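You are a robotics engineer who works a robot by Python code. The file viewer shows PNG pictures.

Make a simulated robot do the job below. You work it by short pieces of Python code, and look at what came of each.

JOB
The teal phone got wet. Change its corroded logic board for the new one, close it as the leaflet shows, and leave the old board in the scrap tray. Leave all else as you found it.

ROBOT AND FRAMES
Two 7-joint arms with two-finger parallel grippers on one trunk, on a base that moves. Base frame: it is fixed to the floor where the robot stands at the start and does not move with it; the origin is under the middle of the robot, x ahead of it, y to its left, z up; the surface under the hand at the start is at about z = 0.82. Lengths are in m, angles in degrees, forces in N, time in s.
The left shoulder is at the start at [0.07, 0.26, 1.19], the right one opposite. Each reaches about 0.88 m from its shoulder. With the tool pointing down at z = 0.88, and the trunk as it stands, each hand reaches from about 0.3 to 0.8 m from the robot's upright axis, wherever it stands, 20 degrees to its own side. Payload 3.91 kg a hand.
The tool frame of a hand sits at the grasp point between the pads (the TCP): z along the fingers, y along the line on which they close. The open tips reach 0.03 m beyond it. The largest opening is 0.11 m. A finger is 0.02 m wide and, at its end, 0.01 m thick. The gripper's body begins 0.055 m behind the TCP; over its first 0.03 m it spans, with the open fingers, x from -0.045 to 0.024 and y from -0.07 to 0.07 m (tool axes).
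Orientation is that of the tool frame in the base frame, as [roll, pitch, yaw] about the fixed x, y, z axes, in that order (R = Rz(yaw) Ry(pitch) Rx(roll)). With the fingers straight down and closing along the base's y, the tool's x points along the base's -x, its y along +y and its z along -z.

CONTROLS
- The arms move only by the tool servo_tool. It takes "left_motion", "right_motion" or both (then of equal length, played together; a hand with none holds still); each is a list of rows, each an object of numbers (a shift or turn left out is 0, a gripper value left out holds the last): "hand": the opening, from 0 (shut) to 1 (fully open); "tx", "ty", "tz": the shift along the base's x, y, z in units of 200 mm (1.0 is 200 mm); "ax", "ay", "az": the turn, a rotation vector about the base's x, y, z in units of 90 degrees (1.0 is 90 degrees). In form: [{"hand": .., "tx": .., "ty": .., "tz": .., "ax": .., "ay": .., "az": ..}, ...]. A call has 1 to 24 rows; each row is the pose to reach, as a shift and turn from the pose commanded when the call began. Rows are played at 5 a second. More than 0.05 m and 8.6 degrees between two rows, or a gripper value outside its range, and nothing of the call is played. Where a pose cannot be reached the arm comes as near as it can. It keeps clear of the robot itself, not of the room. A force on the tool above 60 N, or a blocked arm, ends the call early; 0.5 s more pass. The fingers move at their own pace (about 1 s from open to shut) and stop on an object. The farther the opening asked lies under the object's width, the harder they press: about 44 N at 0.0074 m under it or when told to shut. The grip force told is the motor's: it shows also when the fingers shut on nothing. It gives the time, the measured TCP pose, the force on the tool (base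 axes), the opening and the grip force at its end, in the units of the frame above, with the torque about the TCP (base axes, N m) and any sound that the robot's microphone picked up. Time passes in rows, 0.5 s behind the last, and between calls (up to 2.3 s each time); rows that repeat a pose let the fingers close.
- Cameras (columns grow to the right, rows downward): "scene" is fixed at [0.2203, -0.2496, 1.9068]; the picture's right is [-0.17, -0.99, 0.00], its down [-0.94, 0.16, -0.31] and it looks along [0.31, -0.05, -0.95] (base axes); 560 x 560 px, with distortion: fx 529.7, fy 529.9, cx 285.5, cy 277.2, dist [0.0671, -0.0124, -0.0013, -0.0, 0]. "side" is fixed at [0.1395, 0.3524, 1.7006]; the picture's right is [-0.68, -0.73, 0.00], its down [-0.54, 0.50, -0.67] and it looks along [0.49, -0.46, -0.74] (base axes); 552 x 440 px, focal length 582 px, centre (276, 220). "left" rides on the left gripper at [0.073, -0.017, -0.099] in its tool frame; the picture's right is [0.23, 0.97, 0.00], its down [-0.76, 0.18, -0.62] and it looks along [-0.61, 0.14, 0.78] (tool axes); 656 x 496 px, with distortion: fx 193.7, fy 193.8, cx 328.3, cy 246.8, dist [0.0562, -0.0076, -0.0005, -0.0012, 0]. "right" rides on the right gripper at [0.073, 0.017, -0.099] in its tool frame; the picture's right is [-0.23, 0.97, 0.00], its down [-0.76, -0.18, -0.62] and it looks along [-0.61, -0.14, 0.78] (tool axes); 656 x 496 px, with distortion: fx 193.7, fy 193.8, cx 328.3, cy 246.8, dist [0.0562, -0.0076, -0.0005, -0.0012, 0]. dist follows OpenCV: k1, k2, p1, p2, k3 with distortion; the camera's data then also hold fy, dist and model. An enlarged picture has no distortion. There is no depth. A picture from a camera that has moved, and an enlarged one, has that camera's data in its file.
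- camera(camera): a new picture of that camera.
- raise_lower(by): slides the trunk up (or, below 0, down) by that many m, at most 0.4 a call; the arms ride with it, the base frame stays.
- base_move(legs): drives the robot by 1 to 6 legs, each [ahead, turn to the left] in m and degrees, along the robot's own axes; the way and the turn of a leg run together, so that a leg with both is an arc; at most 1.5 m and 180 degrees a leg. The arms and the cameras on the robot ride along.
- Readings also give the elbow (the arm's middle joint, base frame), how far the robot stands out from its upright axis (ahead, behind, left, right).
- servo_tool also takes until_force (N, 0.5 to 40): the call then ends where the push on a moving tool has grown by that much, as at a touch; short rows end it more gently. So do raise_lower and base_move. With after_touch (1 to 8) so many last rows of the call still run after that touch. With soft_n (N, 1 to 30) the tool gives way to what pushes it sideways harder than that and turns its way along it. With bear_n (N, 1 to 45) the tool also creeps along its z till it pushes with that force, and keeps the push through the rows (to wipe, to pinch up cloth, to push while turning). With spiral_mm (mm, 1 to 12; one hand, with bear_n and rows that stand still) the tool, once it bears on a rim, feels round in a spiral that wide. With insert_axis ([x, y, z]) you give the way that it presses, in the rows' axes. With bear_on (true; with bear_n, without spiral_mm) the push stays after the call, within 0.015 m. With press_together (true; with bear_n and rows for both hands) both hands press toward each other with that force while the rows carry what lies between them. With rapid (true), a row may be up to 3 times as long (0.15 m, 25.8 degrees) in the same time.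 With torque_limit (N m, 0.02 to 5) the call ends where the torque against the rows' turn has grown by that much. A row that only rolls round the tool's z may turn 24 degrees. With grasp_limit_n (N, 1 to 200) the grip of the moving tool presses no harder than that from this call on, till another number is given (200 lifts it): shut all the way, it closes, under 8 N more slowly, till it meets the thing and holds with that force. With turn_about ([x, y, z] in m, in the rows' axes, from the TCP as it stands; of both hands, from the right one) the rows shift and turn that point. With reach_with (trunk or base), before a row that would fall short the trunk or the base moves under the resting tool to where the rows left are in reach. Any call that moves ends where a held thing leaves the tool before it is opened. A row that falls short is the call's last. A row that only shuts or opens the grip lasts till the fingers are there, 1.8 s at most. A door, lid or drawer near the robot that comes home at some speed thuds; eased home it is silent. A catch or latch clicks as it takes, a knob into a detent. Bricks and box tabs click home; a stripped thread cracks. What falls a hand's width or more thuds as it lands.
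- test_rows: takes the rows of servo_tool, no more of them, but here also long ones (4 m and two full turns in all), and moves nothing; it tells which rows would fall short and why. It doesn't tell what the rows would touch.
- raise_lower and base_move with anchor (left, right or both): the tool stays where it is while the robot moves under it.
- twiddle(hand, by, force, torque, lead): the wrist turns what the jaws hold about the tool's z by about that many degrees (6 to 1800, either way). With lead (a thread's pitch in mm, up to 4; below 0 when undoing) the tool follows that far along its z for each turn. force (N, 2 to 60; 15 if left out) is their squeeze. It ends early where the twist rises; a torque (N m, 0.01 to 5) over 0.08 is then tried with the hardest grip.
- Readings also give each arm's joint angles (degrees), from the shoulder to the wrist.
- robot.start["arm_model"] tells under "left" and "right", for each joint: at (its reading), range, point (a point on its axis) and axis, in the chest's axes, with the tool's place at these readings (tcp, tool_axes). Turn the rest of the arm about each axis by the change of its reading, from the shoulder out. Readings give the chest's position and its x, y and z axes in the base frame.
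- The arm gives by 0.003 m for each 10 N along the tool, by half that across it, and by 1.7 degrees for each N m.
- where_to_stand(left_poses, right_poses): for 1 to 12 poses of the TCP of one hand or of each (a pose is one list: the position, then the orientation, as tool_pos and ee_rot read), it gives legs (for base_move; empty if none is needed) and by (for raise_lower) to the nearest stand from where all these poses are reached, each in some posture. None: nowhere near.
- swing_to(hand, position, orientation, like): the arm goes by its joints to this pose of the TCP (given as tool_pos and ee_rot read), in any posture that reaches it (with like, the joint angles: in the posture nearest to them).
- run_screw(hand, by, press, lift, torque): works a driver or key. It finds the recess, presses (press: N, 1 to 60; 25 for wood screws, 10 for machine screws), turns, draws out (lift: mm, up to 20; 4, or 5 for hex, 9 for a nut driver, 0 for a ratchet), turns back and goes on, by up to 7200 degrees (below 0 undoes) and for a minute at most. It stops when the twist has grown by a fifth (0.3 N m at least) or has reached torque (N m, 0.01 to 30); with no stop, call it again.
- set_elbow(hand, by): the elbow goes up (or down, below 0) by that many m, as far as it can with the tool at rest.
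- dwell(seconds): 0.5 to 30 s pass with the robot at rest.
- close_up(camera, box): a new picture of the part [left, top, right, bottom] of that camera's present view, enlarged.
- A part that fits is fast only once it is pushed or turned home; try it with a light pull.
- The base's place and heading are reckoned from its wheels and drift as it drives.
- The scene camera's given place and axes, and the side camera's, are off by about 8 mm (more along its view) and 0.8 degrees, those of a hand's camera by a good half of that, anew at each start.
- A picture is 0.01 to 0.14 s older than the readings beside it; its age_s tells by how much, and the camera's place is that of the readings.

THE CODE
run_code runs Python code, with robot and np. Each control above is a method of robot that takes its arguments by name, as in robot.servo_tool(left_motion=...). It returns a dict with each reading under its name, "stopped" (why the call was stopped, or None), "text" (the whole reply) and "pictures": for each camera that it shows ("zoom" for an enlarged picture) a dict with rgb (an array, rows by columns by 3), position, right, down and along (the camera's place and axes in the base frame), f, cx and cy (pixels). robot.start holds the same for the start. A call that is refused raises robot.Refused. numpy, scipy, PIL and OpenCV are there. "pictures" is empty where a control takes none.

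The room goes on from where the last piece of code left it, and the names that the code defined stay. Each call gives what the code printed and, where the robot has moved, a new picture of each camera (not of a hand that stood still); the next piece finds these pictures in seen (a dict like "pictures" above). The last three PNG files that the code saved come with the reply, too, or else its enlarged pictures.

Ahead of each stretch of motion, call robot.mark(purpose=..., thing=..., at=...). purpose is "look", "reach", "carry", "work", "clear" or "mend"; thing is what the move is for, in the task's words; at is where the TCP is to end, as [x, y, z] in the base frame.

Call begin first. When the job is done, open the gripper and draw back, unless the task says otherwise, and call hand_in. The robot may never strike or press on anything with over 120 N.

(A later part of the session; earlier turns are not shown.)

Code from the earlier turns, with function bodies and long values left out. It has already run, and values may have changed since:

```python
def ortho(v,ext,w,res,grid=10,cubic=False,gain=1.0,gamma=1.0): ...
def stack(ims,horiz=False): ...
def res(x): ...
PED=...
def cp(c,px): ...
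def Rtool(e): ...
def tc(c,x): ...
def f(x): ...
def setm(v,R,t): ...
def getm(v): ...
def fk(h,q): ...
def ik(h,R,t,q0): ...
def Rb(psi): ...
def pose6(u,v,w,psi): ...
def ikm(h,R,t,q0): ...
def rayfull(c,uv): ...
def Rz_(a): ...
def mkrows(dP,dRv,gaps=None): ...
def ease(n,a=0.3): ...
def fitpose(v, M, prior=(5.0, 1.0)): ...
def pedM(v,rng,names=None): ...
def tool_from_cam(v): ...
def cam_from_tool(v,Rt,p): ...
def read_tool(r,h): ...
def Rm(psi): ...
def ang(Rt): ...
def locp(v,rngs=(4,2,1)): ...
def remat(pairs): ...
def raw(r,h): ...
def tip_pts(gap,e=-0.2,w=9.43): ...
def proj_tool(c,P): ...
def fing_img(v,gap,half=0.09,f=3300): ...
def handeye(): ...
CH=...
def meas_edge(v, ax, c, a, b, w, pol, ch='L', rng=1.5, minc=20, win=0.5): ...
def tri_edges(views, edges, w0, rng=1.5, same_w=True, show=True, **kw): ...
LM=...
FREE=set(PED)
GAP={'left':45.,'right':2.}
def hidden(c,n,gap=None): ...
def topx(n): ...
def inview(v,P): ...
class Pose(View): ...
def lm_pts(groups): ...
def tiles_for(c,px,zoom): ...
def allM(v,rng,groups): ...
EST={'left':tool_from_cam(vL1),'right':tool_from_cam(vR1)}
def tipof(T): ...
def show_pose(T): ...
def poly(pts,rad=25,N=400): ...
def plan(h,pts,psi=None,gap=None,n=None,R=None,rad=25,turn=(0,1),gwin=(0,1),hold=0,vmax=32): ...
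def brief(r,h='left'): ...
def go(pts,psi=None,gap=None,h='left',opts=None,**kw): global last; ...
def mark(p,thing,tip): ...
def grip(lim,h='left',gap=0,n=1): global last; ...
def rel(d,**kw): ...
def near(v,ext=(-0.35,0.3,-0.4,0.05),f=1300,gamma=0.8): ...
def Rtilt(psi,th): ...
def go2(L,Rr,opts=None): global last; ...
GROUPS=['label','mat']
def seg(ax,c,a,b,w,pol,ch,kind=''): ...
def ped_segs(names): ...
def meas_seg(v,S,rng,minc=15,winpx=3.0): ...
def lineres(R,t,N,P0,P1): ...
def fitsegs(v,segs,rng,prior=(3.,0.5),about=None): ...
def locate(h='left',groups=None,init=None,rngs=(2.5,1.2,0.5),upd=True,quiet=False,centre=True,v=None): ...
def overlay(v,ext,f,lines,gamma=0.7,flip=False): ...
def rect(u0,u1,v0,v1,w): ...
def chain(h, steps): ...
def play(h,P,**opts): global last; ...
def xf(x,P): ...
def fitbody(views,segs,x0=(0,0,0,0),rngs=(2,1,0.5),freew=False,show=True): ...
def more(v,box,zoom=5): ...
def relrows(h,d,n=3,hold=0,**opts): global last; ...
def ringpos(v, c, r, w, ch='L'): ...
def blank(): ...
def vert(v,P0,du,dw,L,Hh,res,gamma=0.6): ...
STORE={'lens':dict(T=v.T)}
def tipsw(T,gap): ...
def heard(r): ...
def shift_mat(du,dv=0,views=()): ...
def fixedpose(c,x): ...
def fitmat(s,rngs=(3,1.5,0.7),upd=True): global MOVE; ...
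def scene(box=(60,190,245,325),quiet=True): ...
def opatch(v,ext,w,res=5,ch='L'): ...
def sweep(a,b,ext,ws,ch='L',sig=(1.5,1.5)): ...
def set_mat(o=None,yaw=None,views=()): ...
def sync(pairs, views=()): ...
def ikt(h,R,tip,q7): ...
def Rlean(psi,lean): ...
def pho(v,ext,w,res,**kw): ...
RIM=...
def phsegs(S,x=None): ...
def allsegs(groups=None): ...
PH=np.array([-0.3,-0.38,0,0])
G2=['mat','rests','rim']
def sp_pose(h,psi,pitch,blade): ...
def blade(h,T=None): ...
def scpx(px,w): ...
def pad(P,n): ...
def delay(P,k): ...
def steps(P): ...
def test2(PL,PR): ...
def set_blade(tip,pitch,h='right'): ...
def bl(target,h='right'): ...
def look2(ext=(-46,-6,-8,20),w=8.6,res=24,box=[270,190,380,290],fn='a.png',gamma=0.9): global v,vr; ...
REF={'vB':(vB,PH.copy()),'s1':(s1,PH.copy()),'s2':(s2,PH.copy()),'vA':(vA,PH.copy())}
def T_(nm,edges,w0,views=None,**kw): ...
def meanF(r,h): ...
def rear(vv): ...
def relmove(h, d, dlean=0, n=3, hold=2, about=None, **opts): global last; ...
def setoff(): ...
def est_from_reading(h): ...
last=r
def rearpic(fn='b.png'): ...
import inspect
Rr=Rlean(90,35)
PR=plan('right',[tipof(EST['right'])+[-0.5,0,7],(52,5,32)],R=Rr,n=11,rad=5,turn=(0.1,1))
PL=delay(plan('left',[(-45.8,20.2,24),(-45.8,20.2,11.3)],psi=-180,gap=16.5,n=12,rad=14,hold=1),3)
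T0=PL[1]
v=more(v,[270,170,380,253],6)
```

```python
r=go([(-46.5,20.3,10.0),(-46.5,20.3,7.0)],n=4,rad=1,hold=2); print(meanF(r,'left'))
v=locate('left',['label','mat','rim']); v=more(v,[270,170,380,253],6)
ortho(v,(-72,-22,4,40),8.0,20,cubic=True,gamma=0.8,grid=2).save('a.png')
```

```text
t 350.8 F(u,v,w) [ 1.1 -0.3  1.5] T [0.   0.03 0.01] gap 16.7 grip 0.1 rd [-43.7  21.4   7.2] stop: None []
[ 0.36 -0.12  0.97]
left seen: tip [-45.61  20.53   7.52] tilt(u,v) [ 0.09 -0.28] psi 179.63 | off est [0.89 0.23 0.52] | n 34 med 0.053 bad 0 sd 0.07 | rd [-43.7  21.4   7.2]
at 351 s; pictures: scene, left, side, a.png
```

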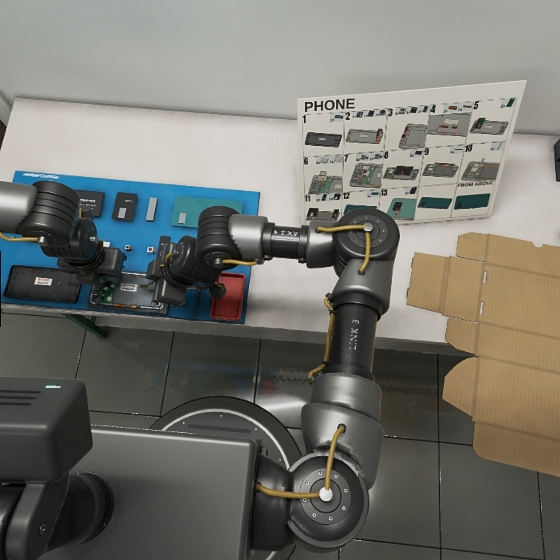

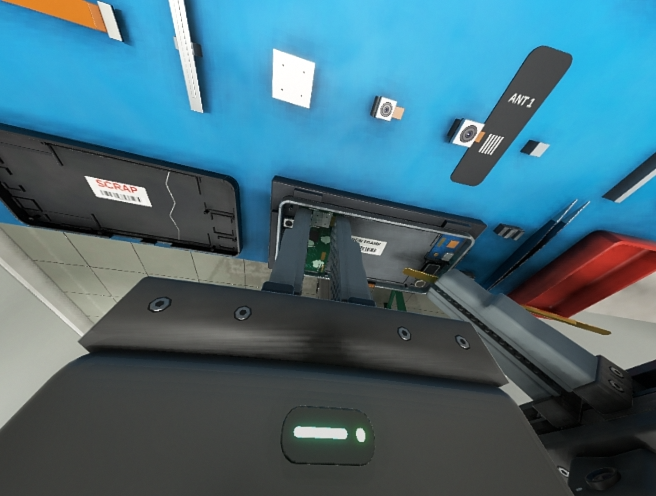

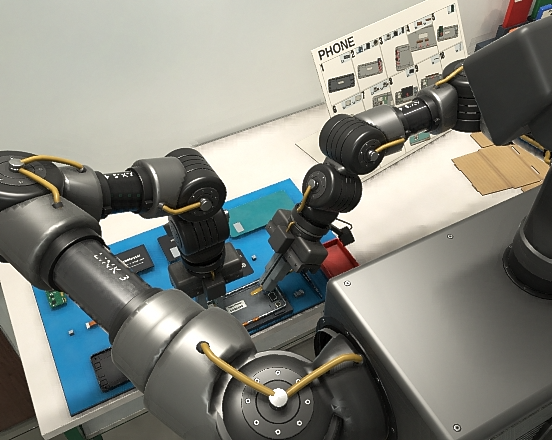

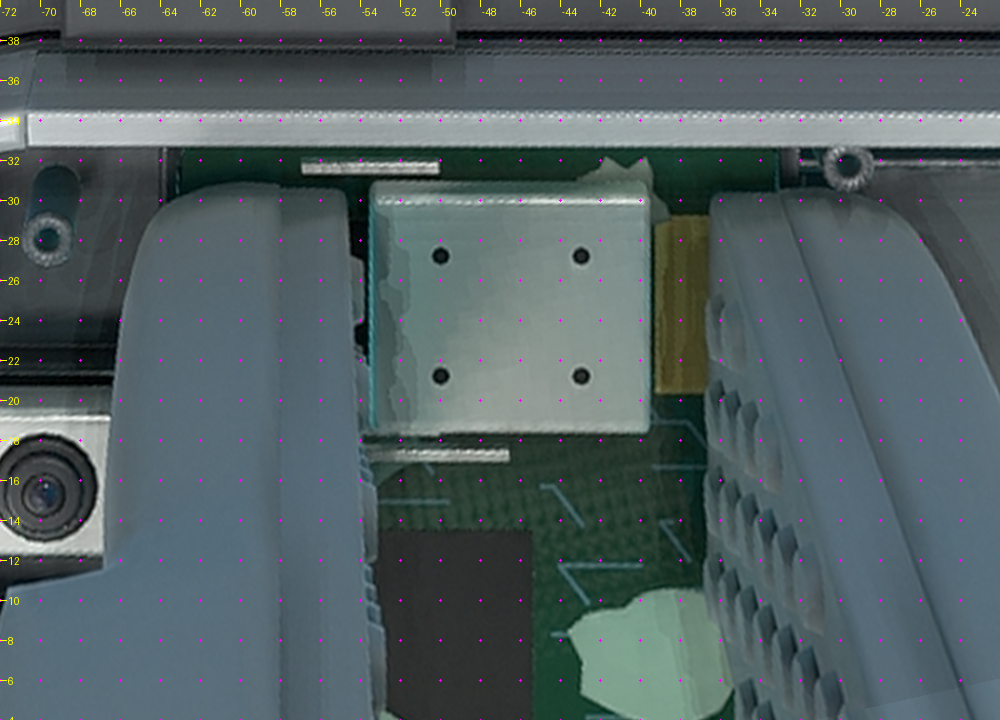

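```python
r=grip(12)
if 12.5<GAP['left']<15:
    mark('carry','small shield, to a free stand',(10,182,1.5))
    r=go([tipof(EST['left'])+[0,0,11]],n=4)
v=locate('left',['label','mat','rim']); v=more(v,[270,170,380,253],6)
ortho(v,(-72,-22,4,40),tipof(EST['left'])[2]+0.5,20,cubic=True,gamma=0.8,grid=2).save('a.png')
```

```text
t 351.6 F(u,v,w) [-1.1 -0.4  0. ] T [ 0.01  0.02 -0.01] gap 13.6 grip 11.2 rd [-44.2  21.4   7.3] stop: None []
t 352.8 F(u,v,w) [-0.8 -0.1  0.9] T [ 0.03 -0.03  0.  ] gap 13.5 grip 11.2 rd [-44.3  20.3  18.5] stop: None []
left seen: tip [-44.27  20.51  18.29] tilt(u,v) [-0.04  0.04] psi 179.40 | off est [ 1.34 -0.01 -0.23] | n 37 med 0.057 bad 3 sd 0.04 | rd [-44.3  20.3  18.5]
at 353 s; pictures: scene, left, side, a.png
```

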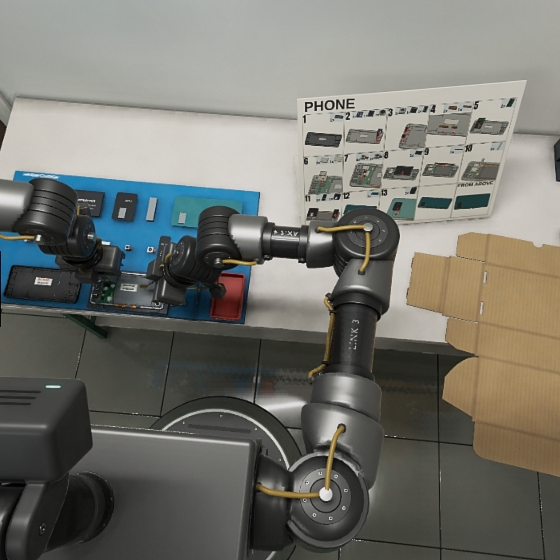

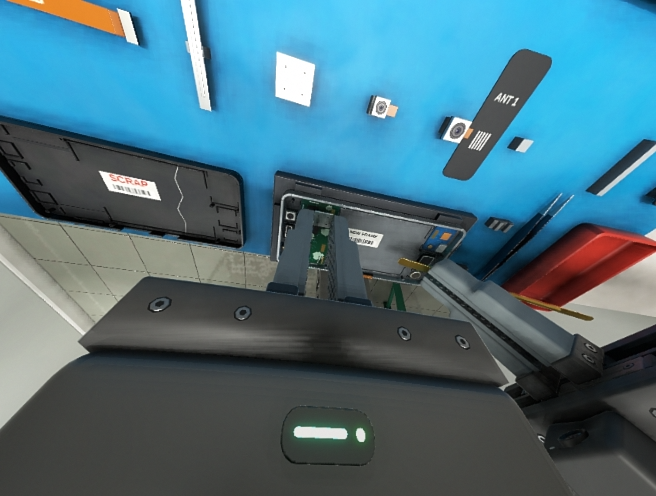

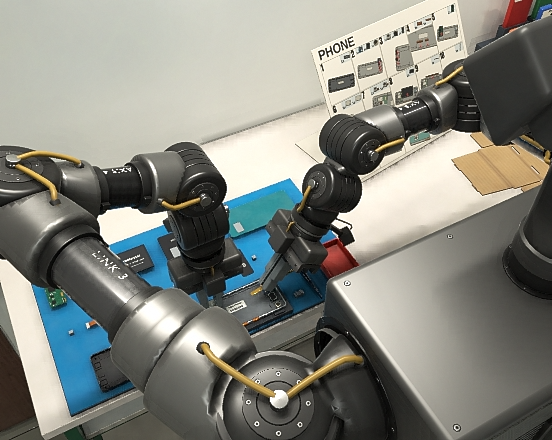

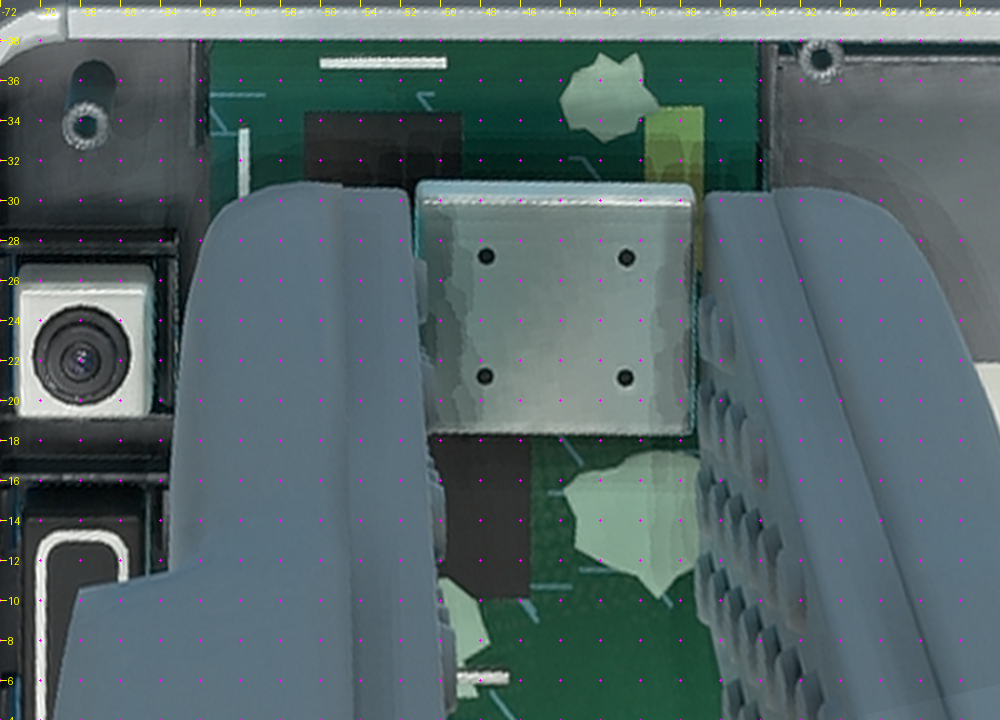

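```python
P=plan('left',[(-42,110,24),(10,174,16),(10,174,2.0)],psi=-180,n=15,rad=25,hold=1)
print(robot.test_rows(left_motion=P[0])['text'][:200])
r=play('left',P)
v=locate('left',['label','mat','rim']); v=more(v,[270,170,380,253],6)
ortho(v,(-15,35,158,198),tipof(EST['left'])[2]+0.5,16,cubic=True,gamma=0.8,grid=5).save('a.png')
```

```text
every row is in reach
t 356.1 F(u,v,w) [ 0.2 -0.3  0. ] T [ 0.01 -0.01  0.  ] gap 13.5 grip 10.8 rd [  9.9 173.2   2.1] stop: None []
left seen: tip [ 10.05 173.02   1.66] tilt(u,v) [-0.24  0.12] psi -179.53 | off est [ 0.05 -0.98 -0.34] | n 7 med 0.003 bad 0 sd 0.58 | rd [  9.9 173.2   2.1]
at 356 s; pictures: scene, left, side, a.png
```

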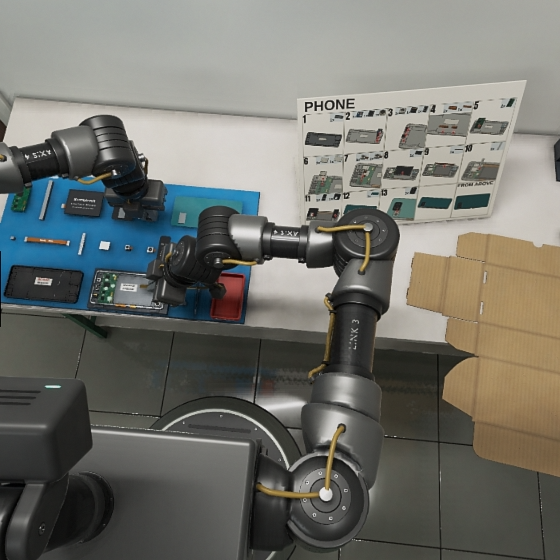

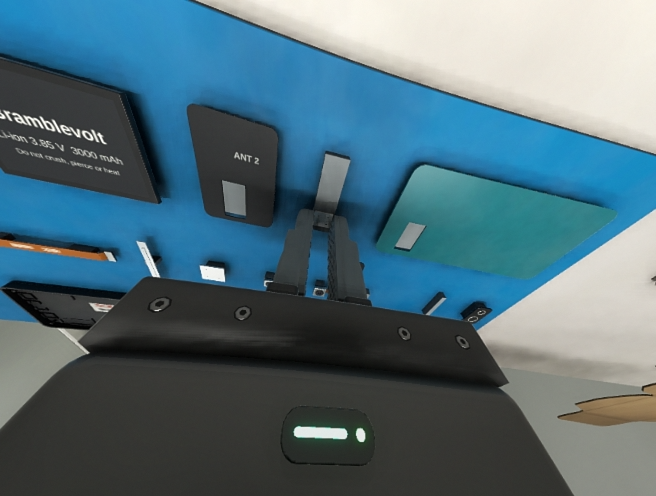

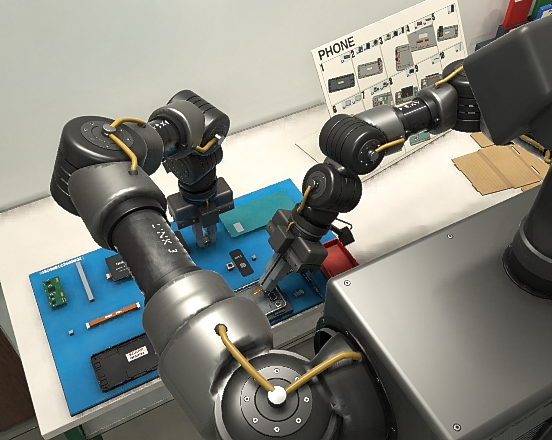

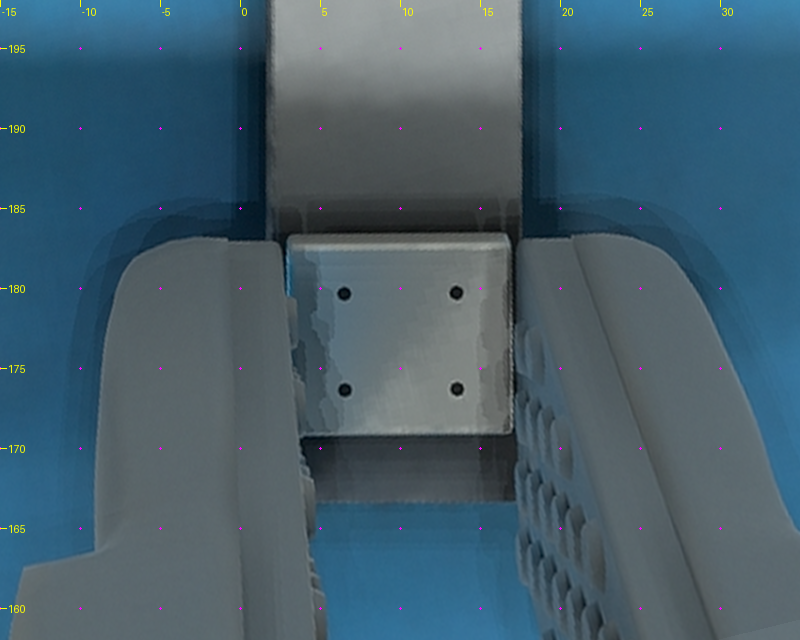

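```python
STORE['shS']=dict(rd=raw(last,'left'),est=EST['left'],c=(10,176.8))
mark('clear','small shield',(-47,0,11))
r=grip(200,'left',21)
FREE.discard('lcov')
PL=plan('left',[(10,173,20),(-47,95,34),(-47,-0.3,26),(-47,-0.3,14.0)],psi=-90,gap=68,n=22,rad=18,turn=(0.05,0.85),gwin=(0.1,0.7),hold=1)
vr=locate('right',G2)
R,t=sp_pose('right',90,12,(-27.5,-0.3,6.0))
PR=delay(plan('right',[t+[14,0,11],t],R=R,n=9,rad=10,hold=1),14)
test2(PL,PR)
```

```text
t 356.7 F(u,v,w) [1.3 0.1 0.7] T [-0.01  0.02  0.03] gap 21.2 grip 0.1 rd [  9.8 173.6   2. ] stop: None []
right seen: tip [52.38  4.57 31.35] tilt(u,v) [-0.3 34.5] psi 89.66 | off est [ 0.38 -0.43 -0.65] | n 40 med 0.067 bad 6 sd 0.03 | rd [53.   5.8 30.7]
(23, np.float64(13.9), np.float64(7.27)) (24, np.float64(9.1), np.float64(0.1)) every row is in reach
at 357 s; pictures: scene, left, side, 2916_zoom.png, 2917_zoom.png, 2918_zoom.png
```

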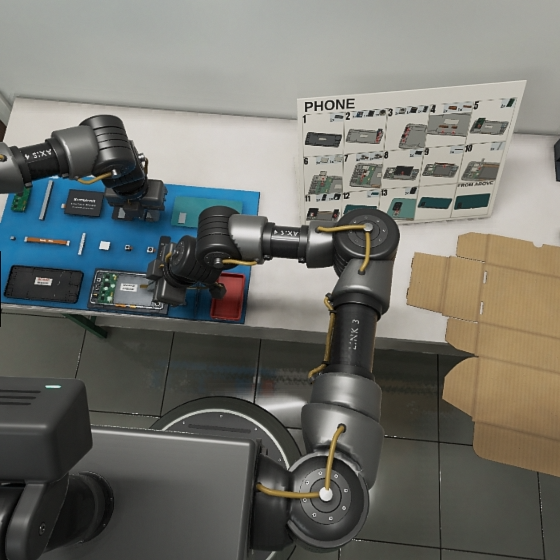

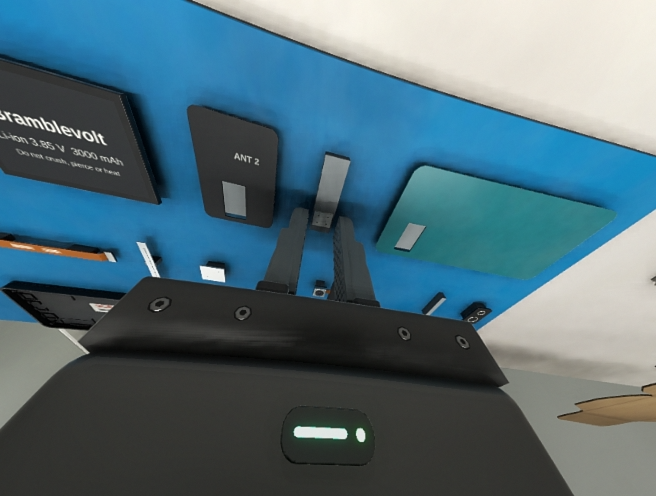

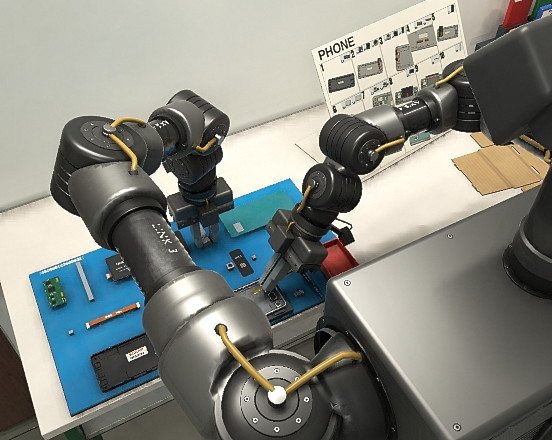

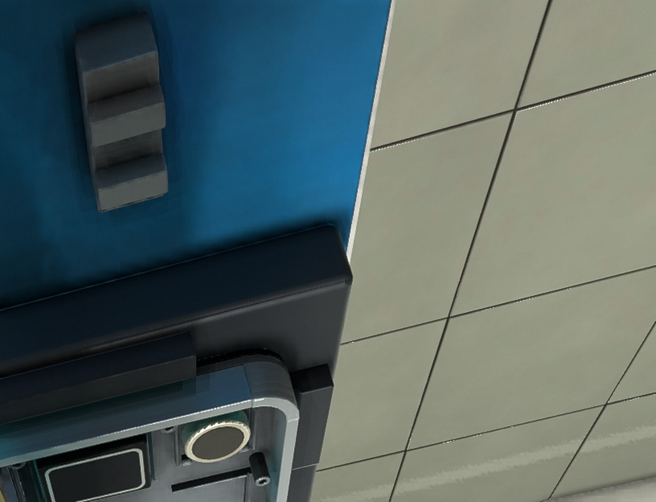

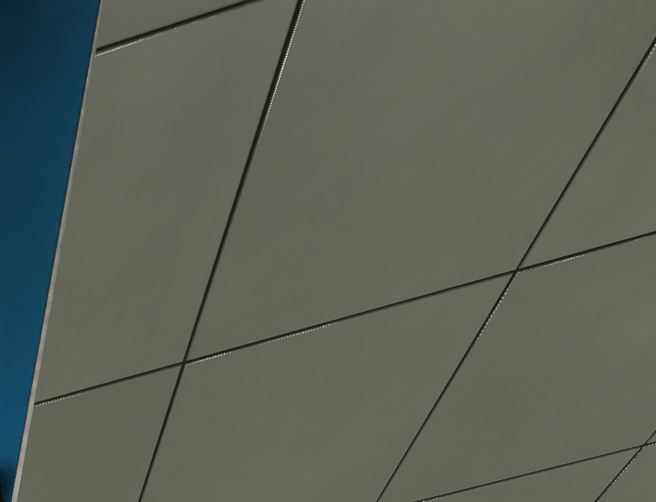

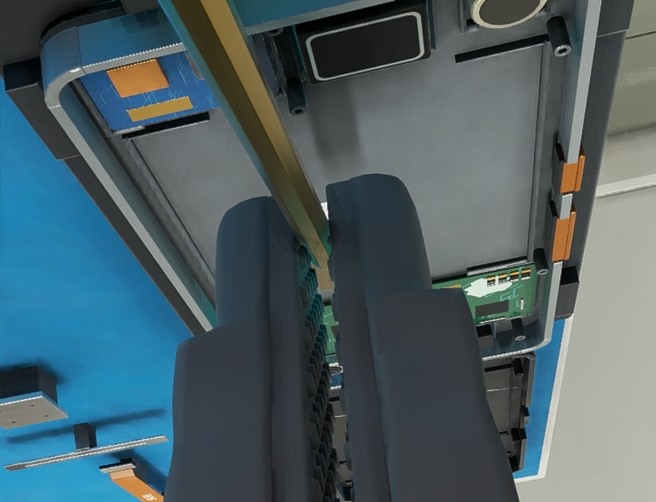

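```python
mark('reach','old logic board',(-47,-0.3,11))
r=go2(PL,PR); print(meanF(r,'left'),meanF(r,'right'))
v=locate('left',['label','mat']); v=more(v,[270,190,380,290],6); x=fitbody([v],RIM,PH); PH[:3]=x[:3]
vr=locate('right',G2); print(blade('right'))
ortho(v,(-80,-15,-42,42),6.4,12,cubic=True,gamma=0.8,grid=5).save('a.png')
vr=more(vr,[310,185,420,268],6)
vert(vr,(-32.0,-34,2),(0,1,0),(0,0,1),68,8,16,gamma=0.6).resize((1088,384)).save('b.png')
```

```text
t 361.7 F(u,v,w) [ 0.6  0.1 -0.5] T [-0.01  0.01 -0.01] gap 67.4 grip 0.0 rd [-47.   -0.2  14.2] stop: None []
t 361.7 F(u,v,w) [-0.3  0.1 -0.2] T [0.02 0.02 0.01] gap 2.7 grip 43.8 rd [-0.1  0.8 13.1] stop: None []
None None
left seen: tip [-47.   -0.3  14. ] tilt(u,v) [0. 0.] psi -90.00 | off est [ 0. -0. -0.] | n 0 med 9.000 bad 1 sd 0.00 | rd [-47.   -0.2  14.2]
body [ 0.58 -0.33  0.17 -0.  ] sd [0.04 0.05 0.12 0.  ] n 10 res []
right seen: tip [ 1.01  0.68 12.11] tilt(u,v) [ 0.48 34.15] psi 90.60 | off est [0.91 0.92 0.25] | n 25 med 0.035 bad 0 sd 0.03 | rd [-0.1  0.8 13.1]
[-26.6024   0.6341   6.3219]
at 362 s; pictures: scene, right, left, side, a.png, b.png
```

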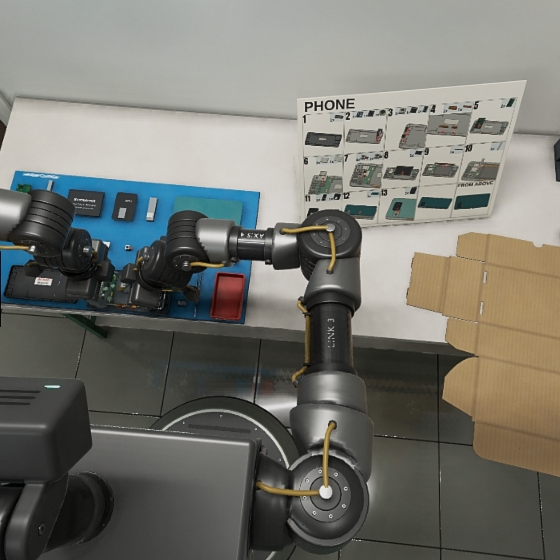

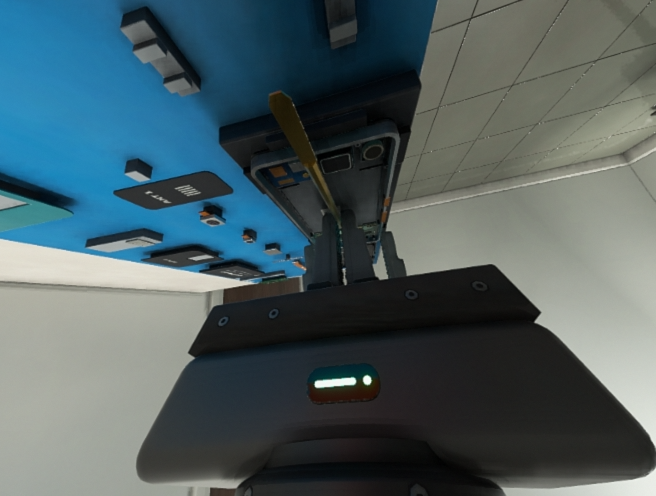

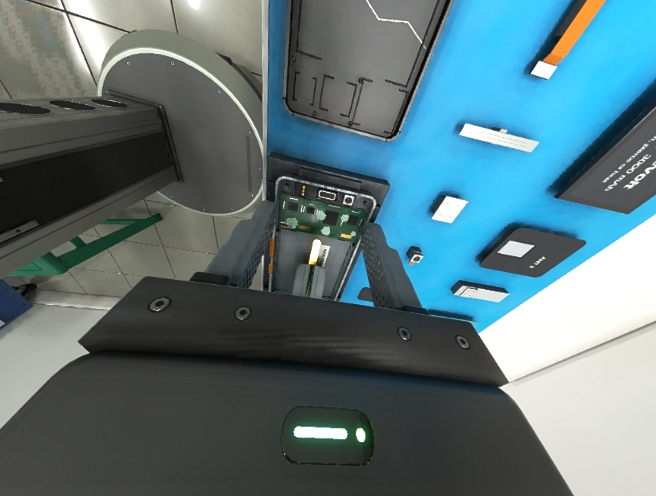

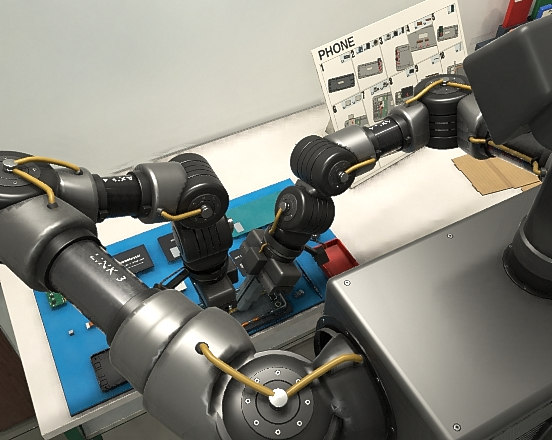

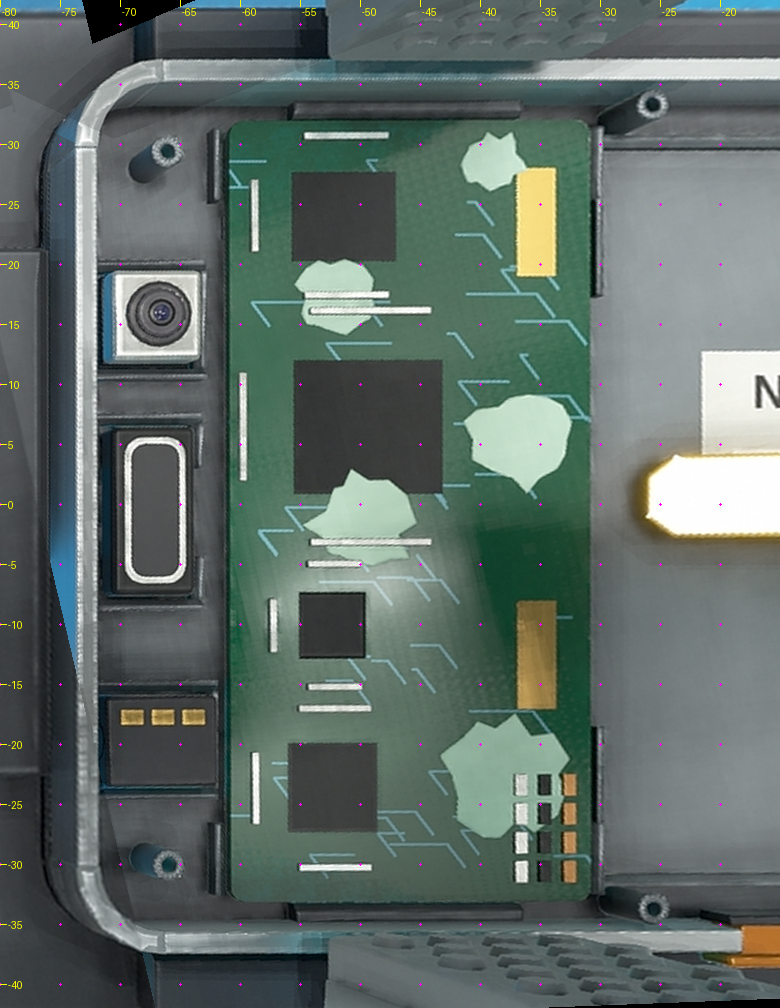

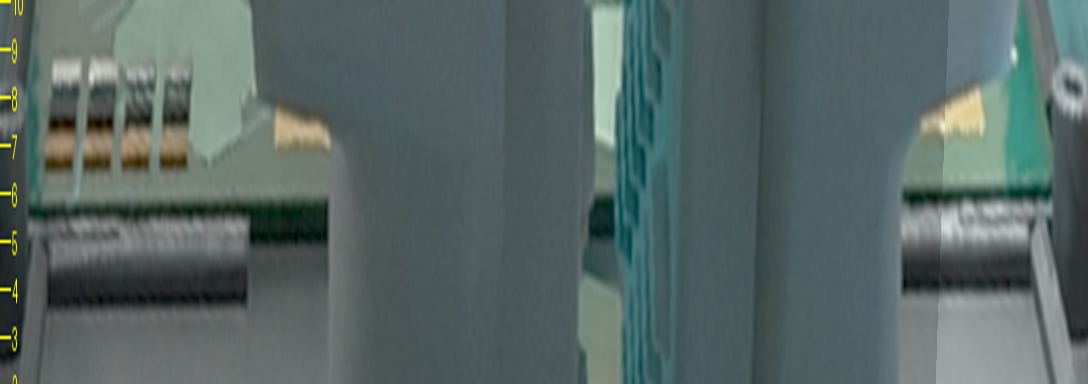

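```python
T0=PL[1]; PH[:3]=(-0.6,-0.12,0)
for g in (['label','mat'],['label','mat','rim']):
    v=locate('left',g,init=T0,upd=False)
```

```text
left seen: tip [-47.   -0.3  14. ] tilt(u,v) [0. 0.] psi -90.00 | off est [ 0. -0. -0.] | n 0 med 9.000 bad 1 sd 0.00 | rd [-47.   -0.2  14.2]
left seen: tip [-47.96   0.21  13.51] tilt(u,v) [-0.06 -0.23] psi -90.20 | off est [-0.96  0.51 -0.49] | n 12 med 0.057 bad 0 sd 0.32 | rd [-47.   -0.2  14.2]
at 362 s; pictures: 2944_zoom.png, 2945_zoom.png, 2946_zoom.png
```

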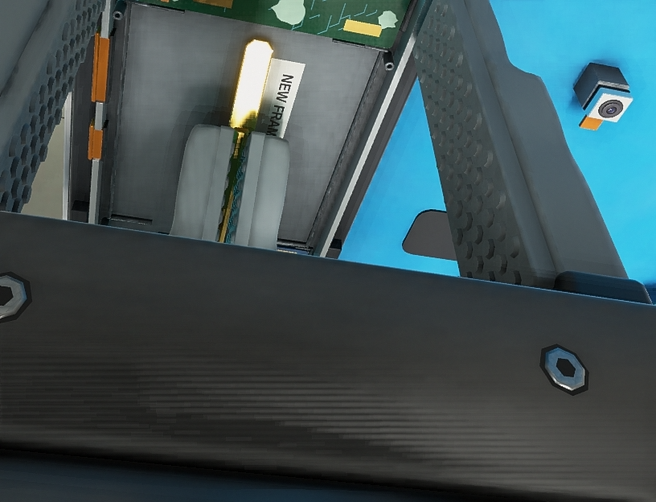

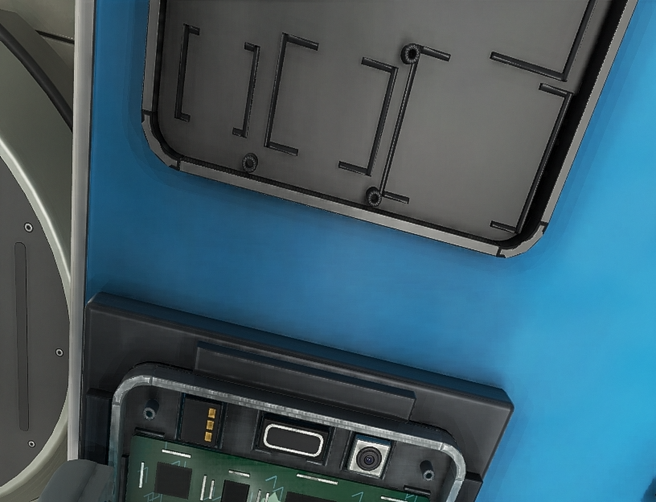

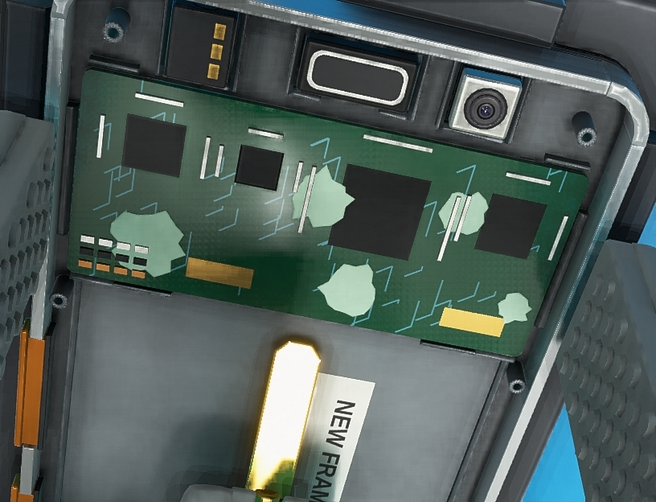

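```python
print(RIM[:3],len(RIM)); print(LM['label'],LM['mat'])
for k,(w_,p) in REF.items(): print(k,np.round(getm(w_)[1],1),len(w_.tiles),np.round(p,2))
ims=[ortho(REF[k][0],(-280,100,-70,130),-2,2.6,grid=20) for k in ('vB','vC','vD','vA')]
stack([stack(ims[:2],True),stack(ims[2:],True)]).save('a.png')
```

```text
[(array([-66. ,  35.9,  10.8]), array([-54. ,  35.9,  10.8]), array([ 0., -1.,  0.]), 'L', ''), (array([-45. ,  35.9,  10.8]), array([-33. ,  35.9,  10.8]), array([ 0., -1.,  0.]), 'L', ''), (array([-20. ,  35.9,  10.8]), array([-8. , 35.9, 10.8]), array([ 0., -1.,  0.]), 'L', '')] 32
[(0, -206.2, 2, 11, -5.2, 1, 'L'), (0, -172.06, 2, 11, -5.2, -1, 'L'), (1, -1.57, -204, -194, -5.2, 1, 'L'), (1, -1.57, -186, -176, -5.2, 1, 'L'), (1, 13.57, -204, -194, -5.2, -1, 'L'), (1, 13.57, -186, -176, -5.2, -1, 'L')] [(1, -46.02, -240, -225, -8.82, 1, 'BR'), (1, -46.02, -200, -185, -8.82, 1, 'BR'), (1, -46.02, -160, -145, -8.82, 1, 'BR'), (1, -46.02, -125, -110, -8.82, 1, 'BR'), (1, -46.02, -105, -90, -8.82, 1, 'BR'), (1, -46.02, 88, 103, -8.82, 1, 'BR'), (1, -46.02, 120, 135, -8.82, 1, 'BR'), (1, -46.02, 145, 160, -8.82, 1, 'BR')]
vB [-115.    -7.9  146.3] 12 [ 0.27 -0.31  0.11  0.  ]
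s1 [ 360.9 -302.4 1073. ] 6 [ 0.27 -0.31  0.11  0.  ]
s2 [ 360.9 -302.5 1073. ] 6 [ 0.27 -0.31  0.11  0.  ]
vA [-128.2  179.9  129.3] 12 [ 0.27 -0.31  0.11  0.  ]
vC [-44.2 -13.1 141. ] 15 [ 0.23 -0.34  0.07  0.  ]
vR1 [150.5  -3.1  97.4] 14 [ 0.23 -0.34  0.07  0.  ]
vD [-68.3 -12.8 141.5] 16 [-0.59 -0.28  0.15  0.  ]
s3 [ 361.  -302.5 1073. ] 6 [-0.59 -0.28  0.15  0.  ]
s4 [ 361.  -302.5 1073. ] 6 [-0.59 -0.28  0.15  0.  ]
at 362 s; pictures: a.png
```

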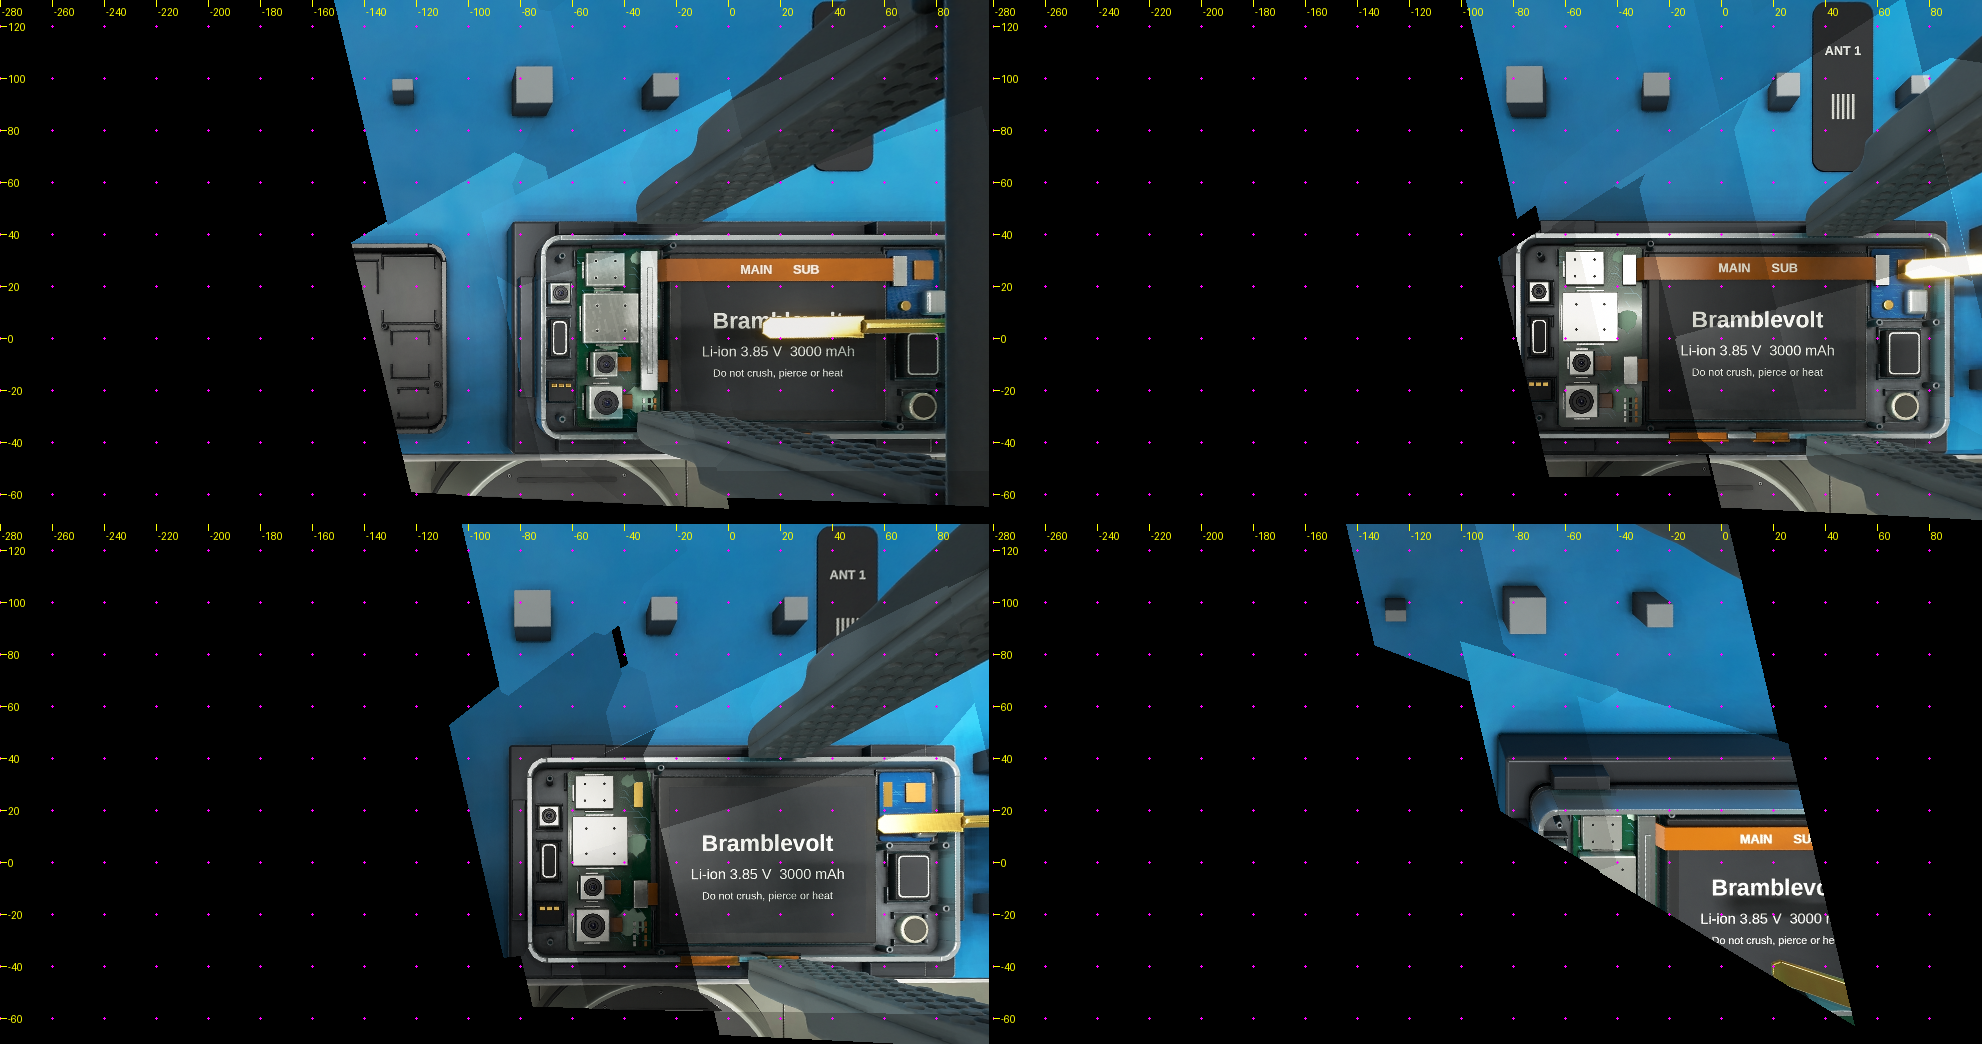

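```python
CH_keys=list(CH.keys()); print(CH_keys)
feet=[]
for k in ('pow','shL','shS','camL','vol','b'):
    u0,u1,v0,v1=PED[k]; m=min(0.25*(u1-u0),2.5); mv=0.25*(v1-v0)
    feet+=[(k,(1,v0,u0+m,u1-m,-8,-1,'BR')),(k,(0,u0,v0+mv,v1-mv,-8,-1,'BR')),(k,(0,u1,v0+mv,v1-mv,-8,1,'BR'))]
v=locate('left',['label','mat','rim'],init=T0,upd=False)
for b in ([400,110,540,216],[380,200,520,306],[440,10,580,116]): v=more(v,b,4.6)
for nm,w_ in (('vB',REF['vB'][0]),('vC',REF['vC'][0]),('vD',REF['vD'][0]),('vA',REF['vA'][0]),('now',v)):
    cu=getm(w_)[1]; out=[]
    for k,e in feet:
        if (e[0]==0 and (cu[0]-e[1])*e[5]<15) or (e[0]==1 and cu[1]>e[1]): continue
        m=meas_edge(w_,*e,rng=1.2,minc=8)
        if m: out.append((k,e[0],e[5],round(float(m[1]),2)))
    print(nm,out)
ortho(v,(-200,20,60,130),-8,6,grid=10).save('a.png')
```

```text
['R', 'G', 'B', 'L', 'GR', 'RB', 'BR']
left seen: tip [-47.95   0.21  13.51] tilt(u,v) [-0.06 -0.22] psi -90.20 | off est [-0.95  0.51 -0.49] | n 12 med 0.057 bad 0 sd 0.32 | rd [-47.   -0.2  14.2]
vB [('pow', 1, -1, -0.67), ('shL', 1, -1, -0.11), ('shL', 0, -1, 0.06), ('shS', 1, -1, -0.1), ('shS', 0, -1, 0.08)]
vC [('shL', 1, -1, -0.72), ('shL', 0, 1, 0.08), ('shS', 1, -1, 0.01), ('camL', 1, -1, -0.66), ('camL', 0, -1, -0.0)]
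vD [('shL', 1, -1, 0.0), ('shS', 1, -1, -0.18), ('shS', 0, -1, -0.03), ('camL', 1, -1, -0.09), ('camL', 0, -1, -0.01)]
vA [('shL', 0, -1, -0.02), ('shS', 0, -1, 0.09)]
now [('shL', 1, -1, -0.32), ('shS', 1, -1, -0.24), ('shS', 0, -1, 0.08), ('vol', 0, 1, 0.96)]
at 362 s; pictures: a.png
```

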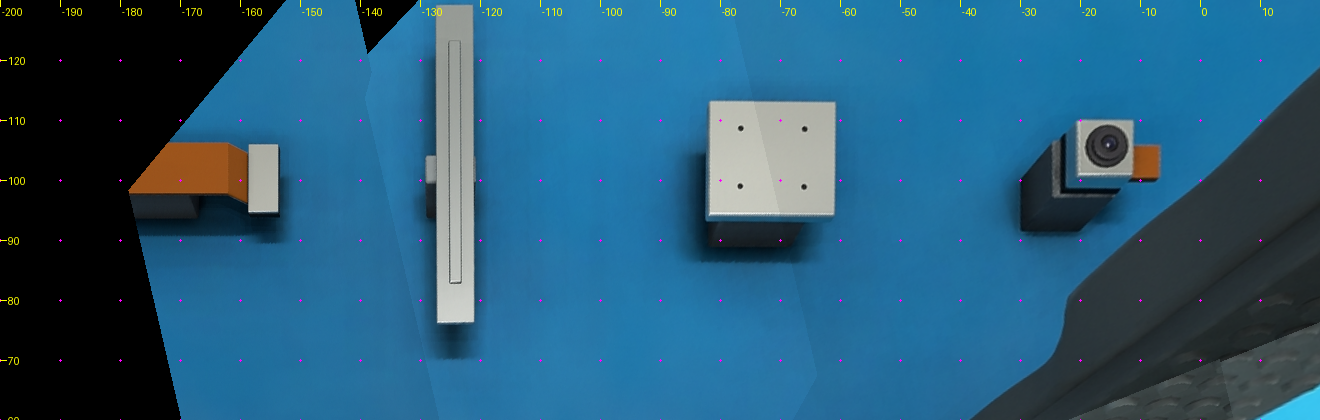

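```python
LM['feet']=[]
for k in ('shL','shS','camL'):
    u0,u1,v0,v1=PED[k]; m=min(0.25*(u1-u0),2.5); mv=0.25*(v1-v0)
    LM['feet']+=[(1,v0-0.08,u0+m,u1-m,-8,-1,'BR')]
    if k!='shL': LM['feet']+=[(0,u0+0.03,v0+mv,v1-mv,-8,-1,'BR')]
u0,u1,v0,v1=PED['lcov']
LM['lcov2']=[(0,u0,190,203,0,1,'R'),(0,u0,205,218,0,1,'R'),(0,u1,190,203,0,-1,'R'),(0,u1,205,218,0,-1,'R'),(1,v1,u0+2,u1-2,0,-1,'R')]
GL=['label','mat','rim','feet','lcov2']
v=locate('left',GL,init=T0); v=more(v,[270,170,380,253],6); x=fitbody([v],RIM,PH)
REF['vE']=(v,PH.copy())
ortho(v,(-80,-15,-42,42),6.4,12,cubic=True,gamma=0.8,grid=5).save('a.png')
T_('board',[(0,-32.0,-6,-3,1,'R'),(0,-32.0,12,16,1,'R')],6.4,[v])
```

```text
left seen: tip [-47.99   0.26  13.51] tilt(u,v) [0.01 0.08] psi -90.16 | off est [-0.99  0.56 -0.49] | n 20 med 0.043 bad 0 sd 0.14 | rd [-47.   -0.2  14.2]
body [-0.59 -0.1  -0.01 -0.  ] sd [0.04 0.05 0.13 0.  ] n 10 res []
board c [-32.1 -32. ] w 6.33 res [] n [1 0]
at 362 s; pictures: a.png
```

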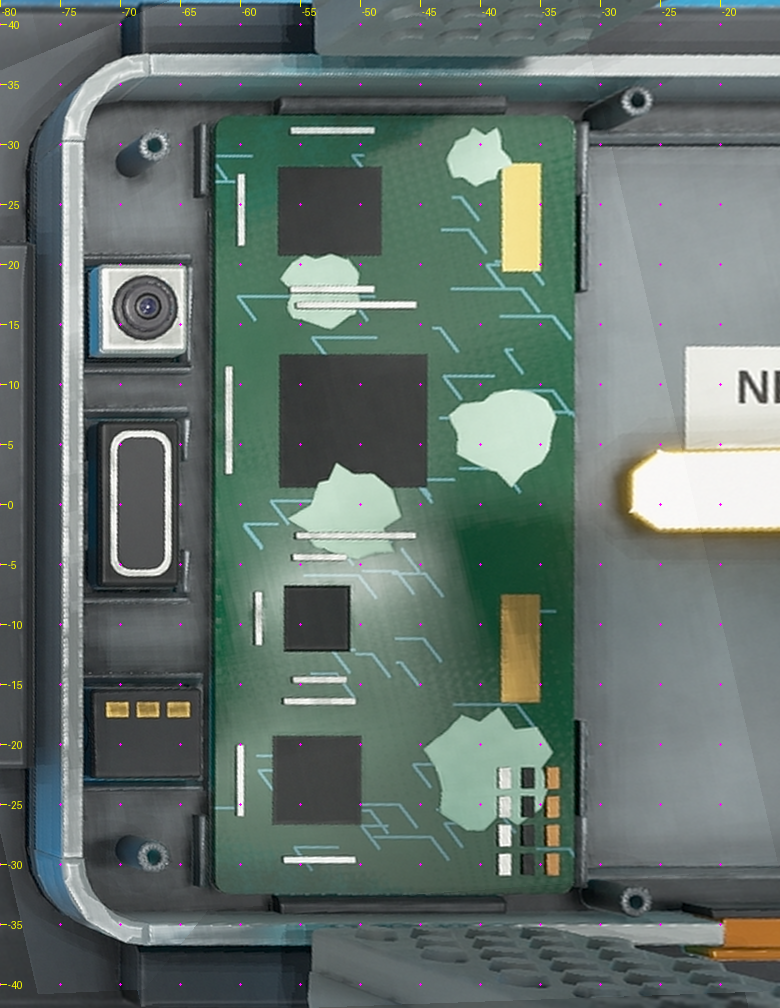

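```python
vr=locate('right',G2,init=PR[1]); print(blade('right'))
vr=more(vr,[310,185,420,268],6)
vert(vr,(-32.1,-34,2),(0,1,0),(0,0,1),30,8,36,gamma=0.5).resize((1080,480)).save('b.png')
```

```text
right seen: tip [ 0.44  0.95 12.13] tilt(u,v) [ 0.4  34.06] psi 90.32 | off est [0.34 1.19 0.28] | n 26 med 0.026 bad 1 sd 0.04 | rd [-0.1  0.8 13.1]
[-27.1645   0.9514   6.3076]
at 362 s; pictures: b.png
```

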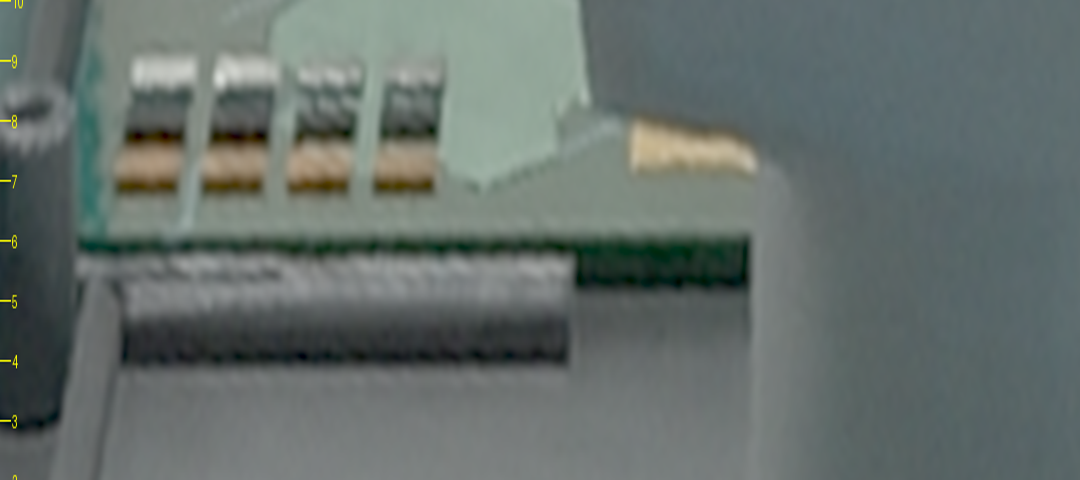

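```python
mark('work','old logic board, pry loose',bl((-34.5,0.3,4.6)))
PL=plan('left',[(-47.6,0.0,7.6)],n=4)
PR=plan('right',[bl((-29.5,0.3,4.35)),bl((-34.3,0.3,4.35))],n=7,rad=1.5,hold=2)
r=go2(PL,PR); print(meanF(r,'left'),meanF(r,'right'),heard(r))
L0=EST['left']; EST['left']=(L0[0],L0[1]+[0,0,3.6])
def look3(ext,w,res,box,fn='a.png',gamma=0.85):
    global v,vr
    v=locate('left',GL); v=more(v,box,6)
    vr=locate('right',G2); b=blade('right'); c=getm(v)[1]; print('blade',np.round(b,2),'in plane',np.round((c+(b-c)*(w-c[2])/(b[2]-c[2]))[:2],2))
    ortho(v,ext,w,res,cubic=True,gamma=gamma,grid=2 if res>15 else 5).save(fn)
look3((-46,-16,-12,12),6.4,30,[270,190,380,273])
```

```text
t 363.6 F(u,v,w) [-2.1  1.3  8.2] T [ 0.01  0.05 -0.01] gap 67.3 grip 0.1 rd [-48.    0.7  11.5] stop: None []
t 363.6 F(u,v,w) [4.1 0.8 2.9] T [ 0.01  0.02 -0.04] gap 2.7 grip 44.5 rd [-5.7 -0.9 10.6] stop: None []
[-2.12 -0.52  8.83] [3.6  0.74 2.89] []
left seen: tip [-47.98   0.09  10.69] tilt(u,v) [0.15 0.25] psi -90.15 | off est [-0.38  0.09 -0.51] | n 19 med 0.033 bad 0 sd 0.14 | rd [-48.    0.7  11.5]
right seen: tip [-5.98 -0.51 10.46] tilt(u,v) [ 0.58 33.9 ] psi 90.14 | off est [ 0.71 -0.81  0.28] | n 22 med 0.033 bad 1 sd 0.07 | rd [-5.7 -0.9 10.6]
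blade [-33.57  -0.4    4.56] in plane [-34.84  -0.57]
at 364 s; pictures: scene, right, side, a.png
```

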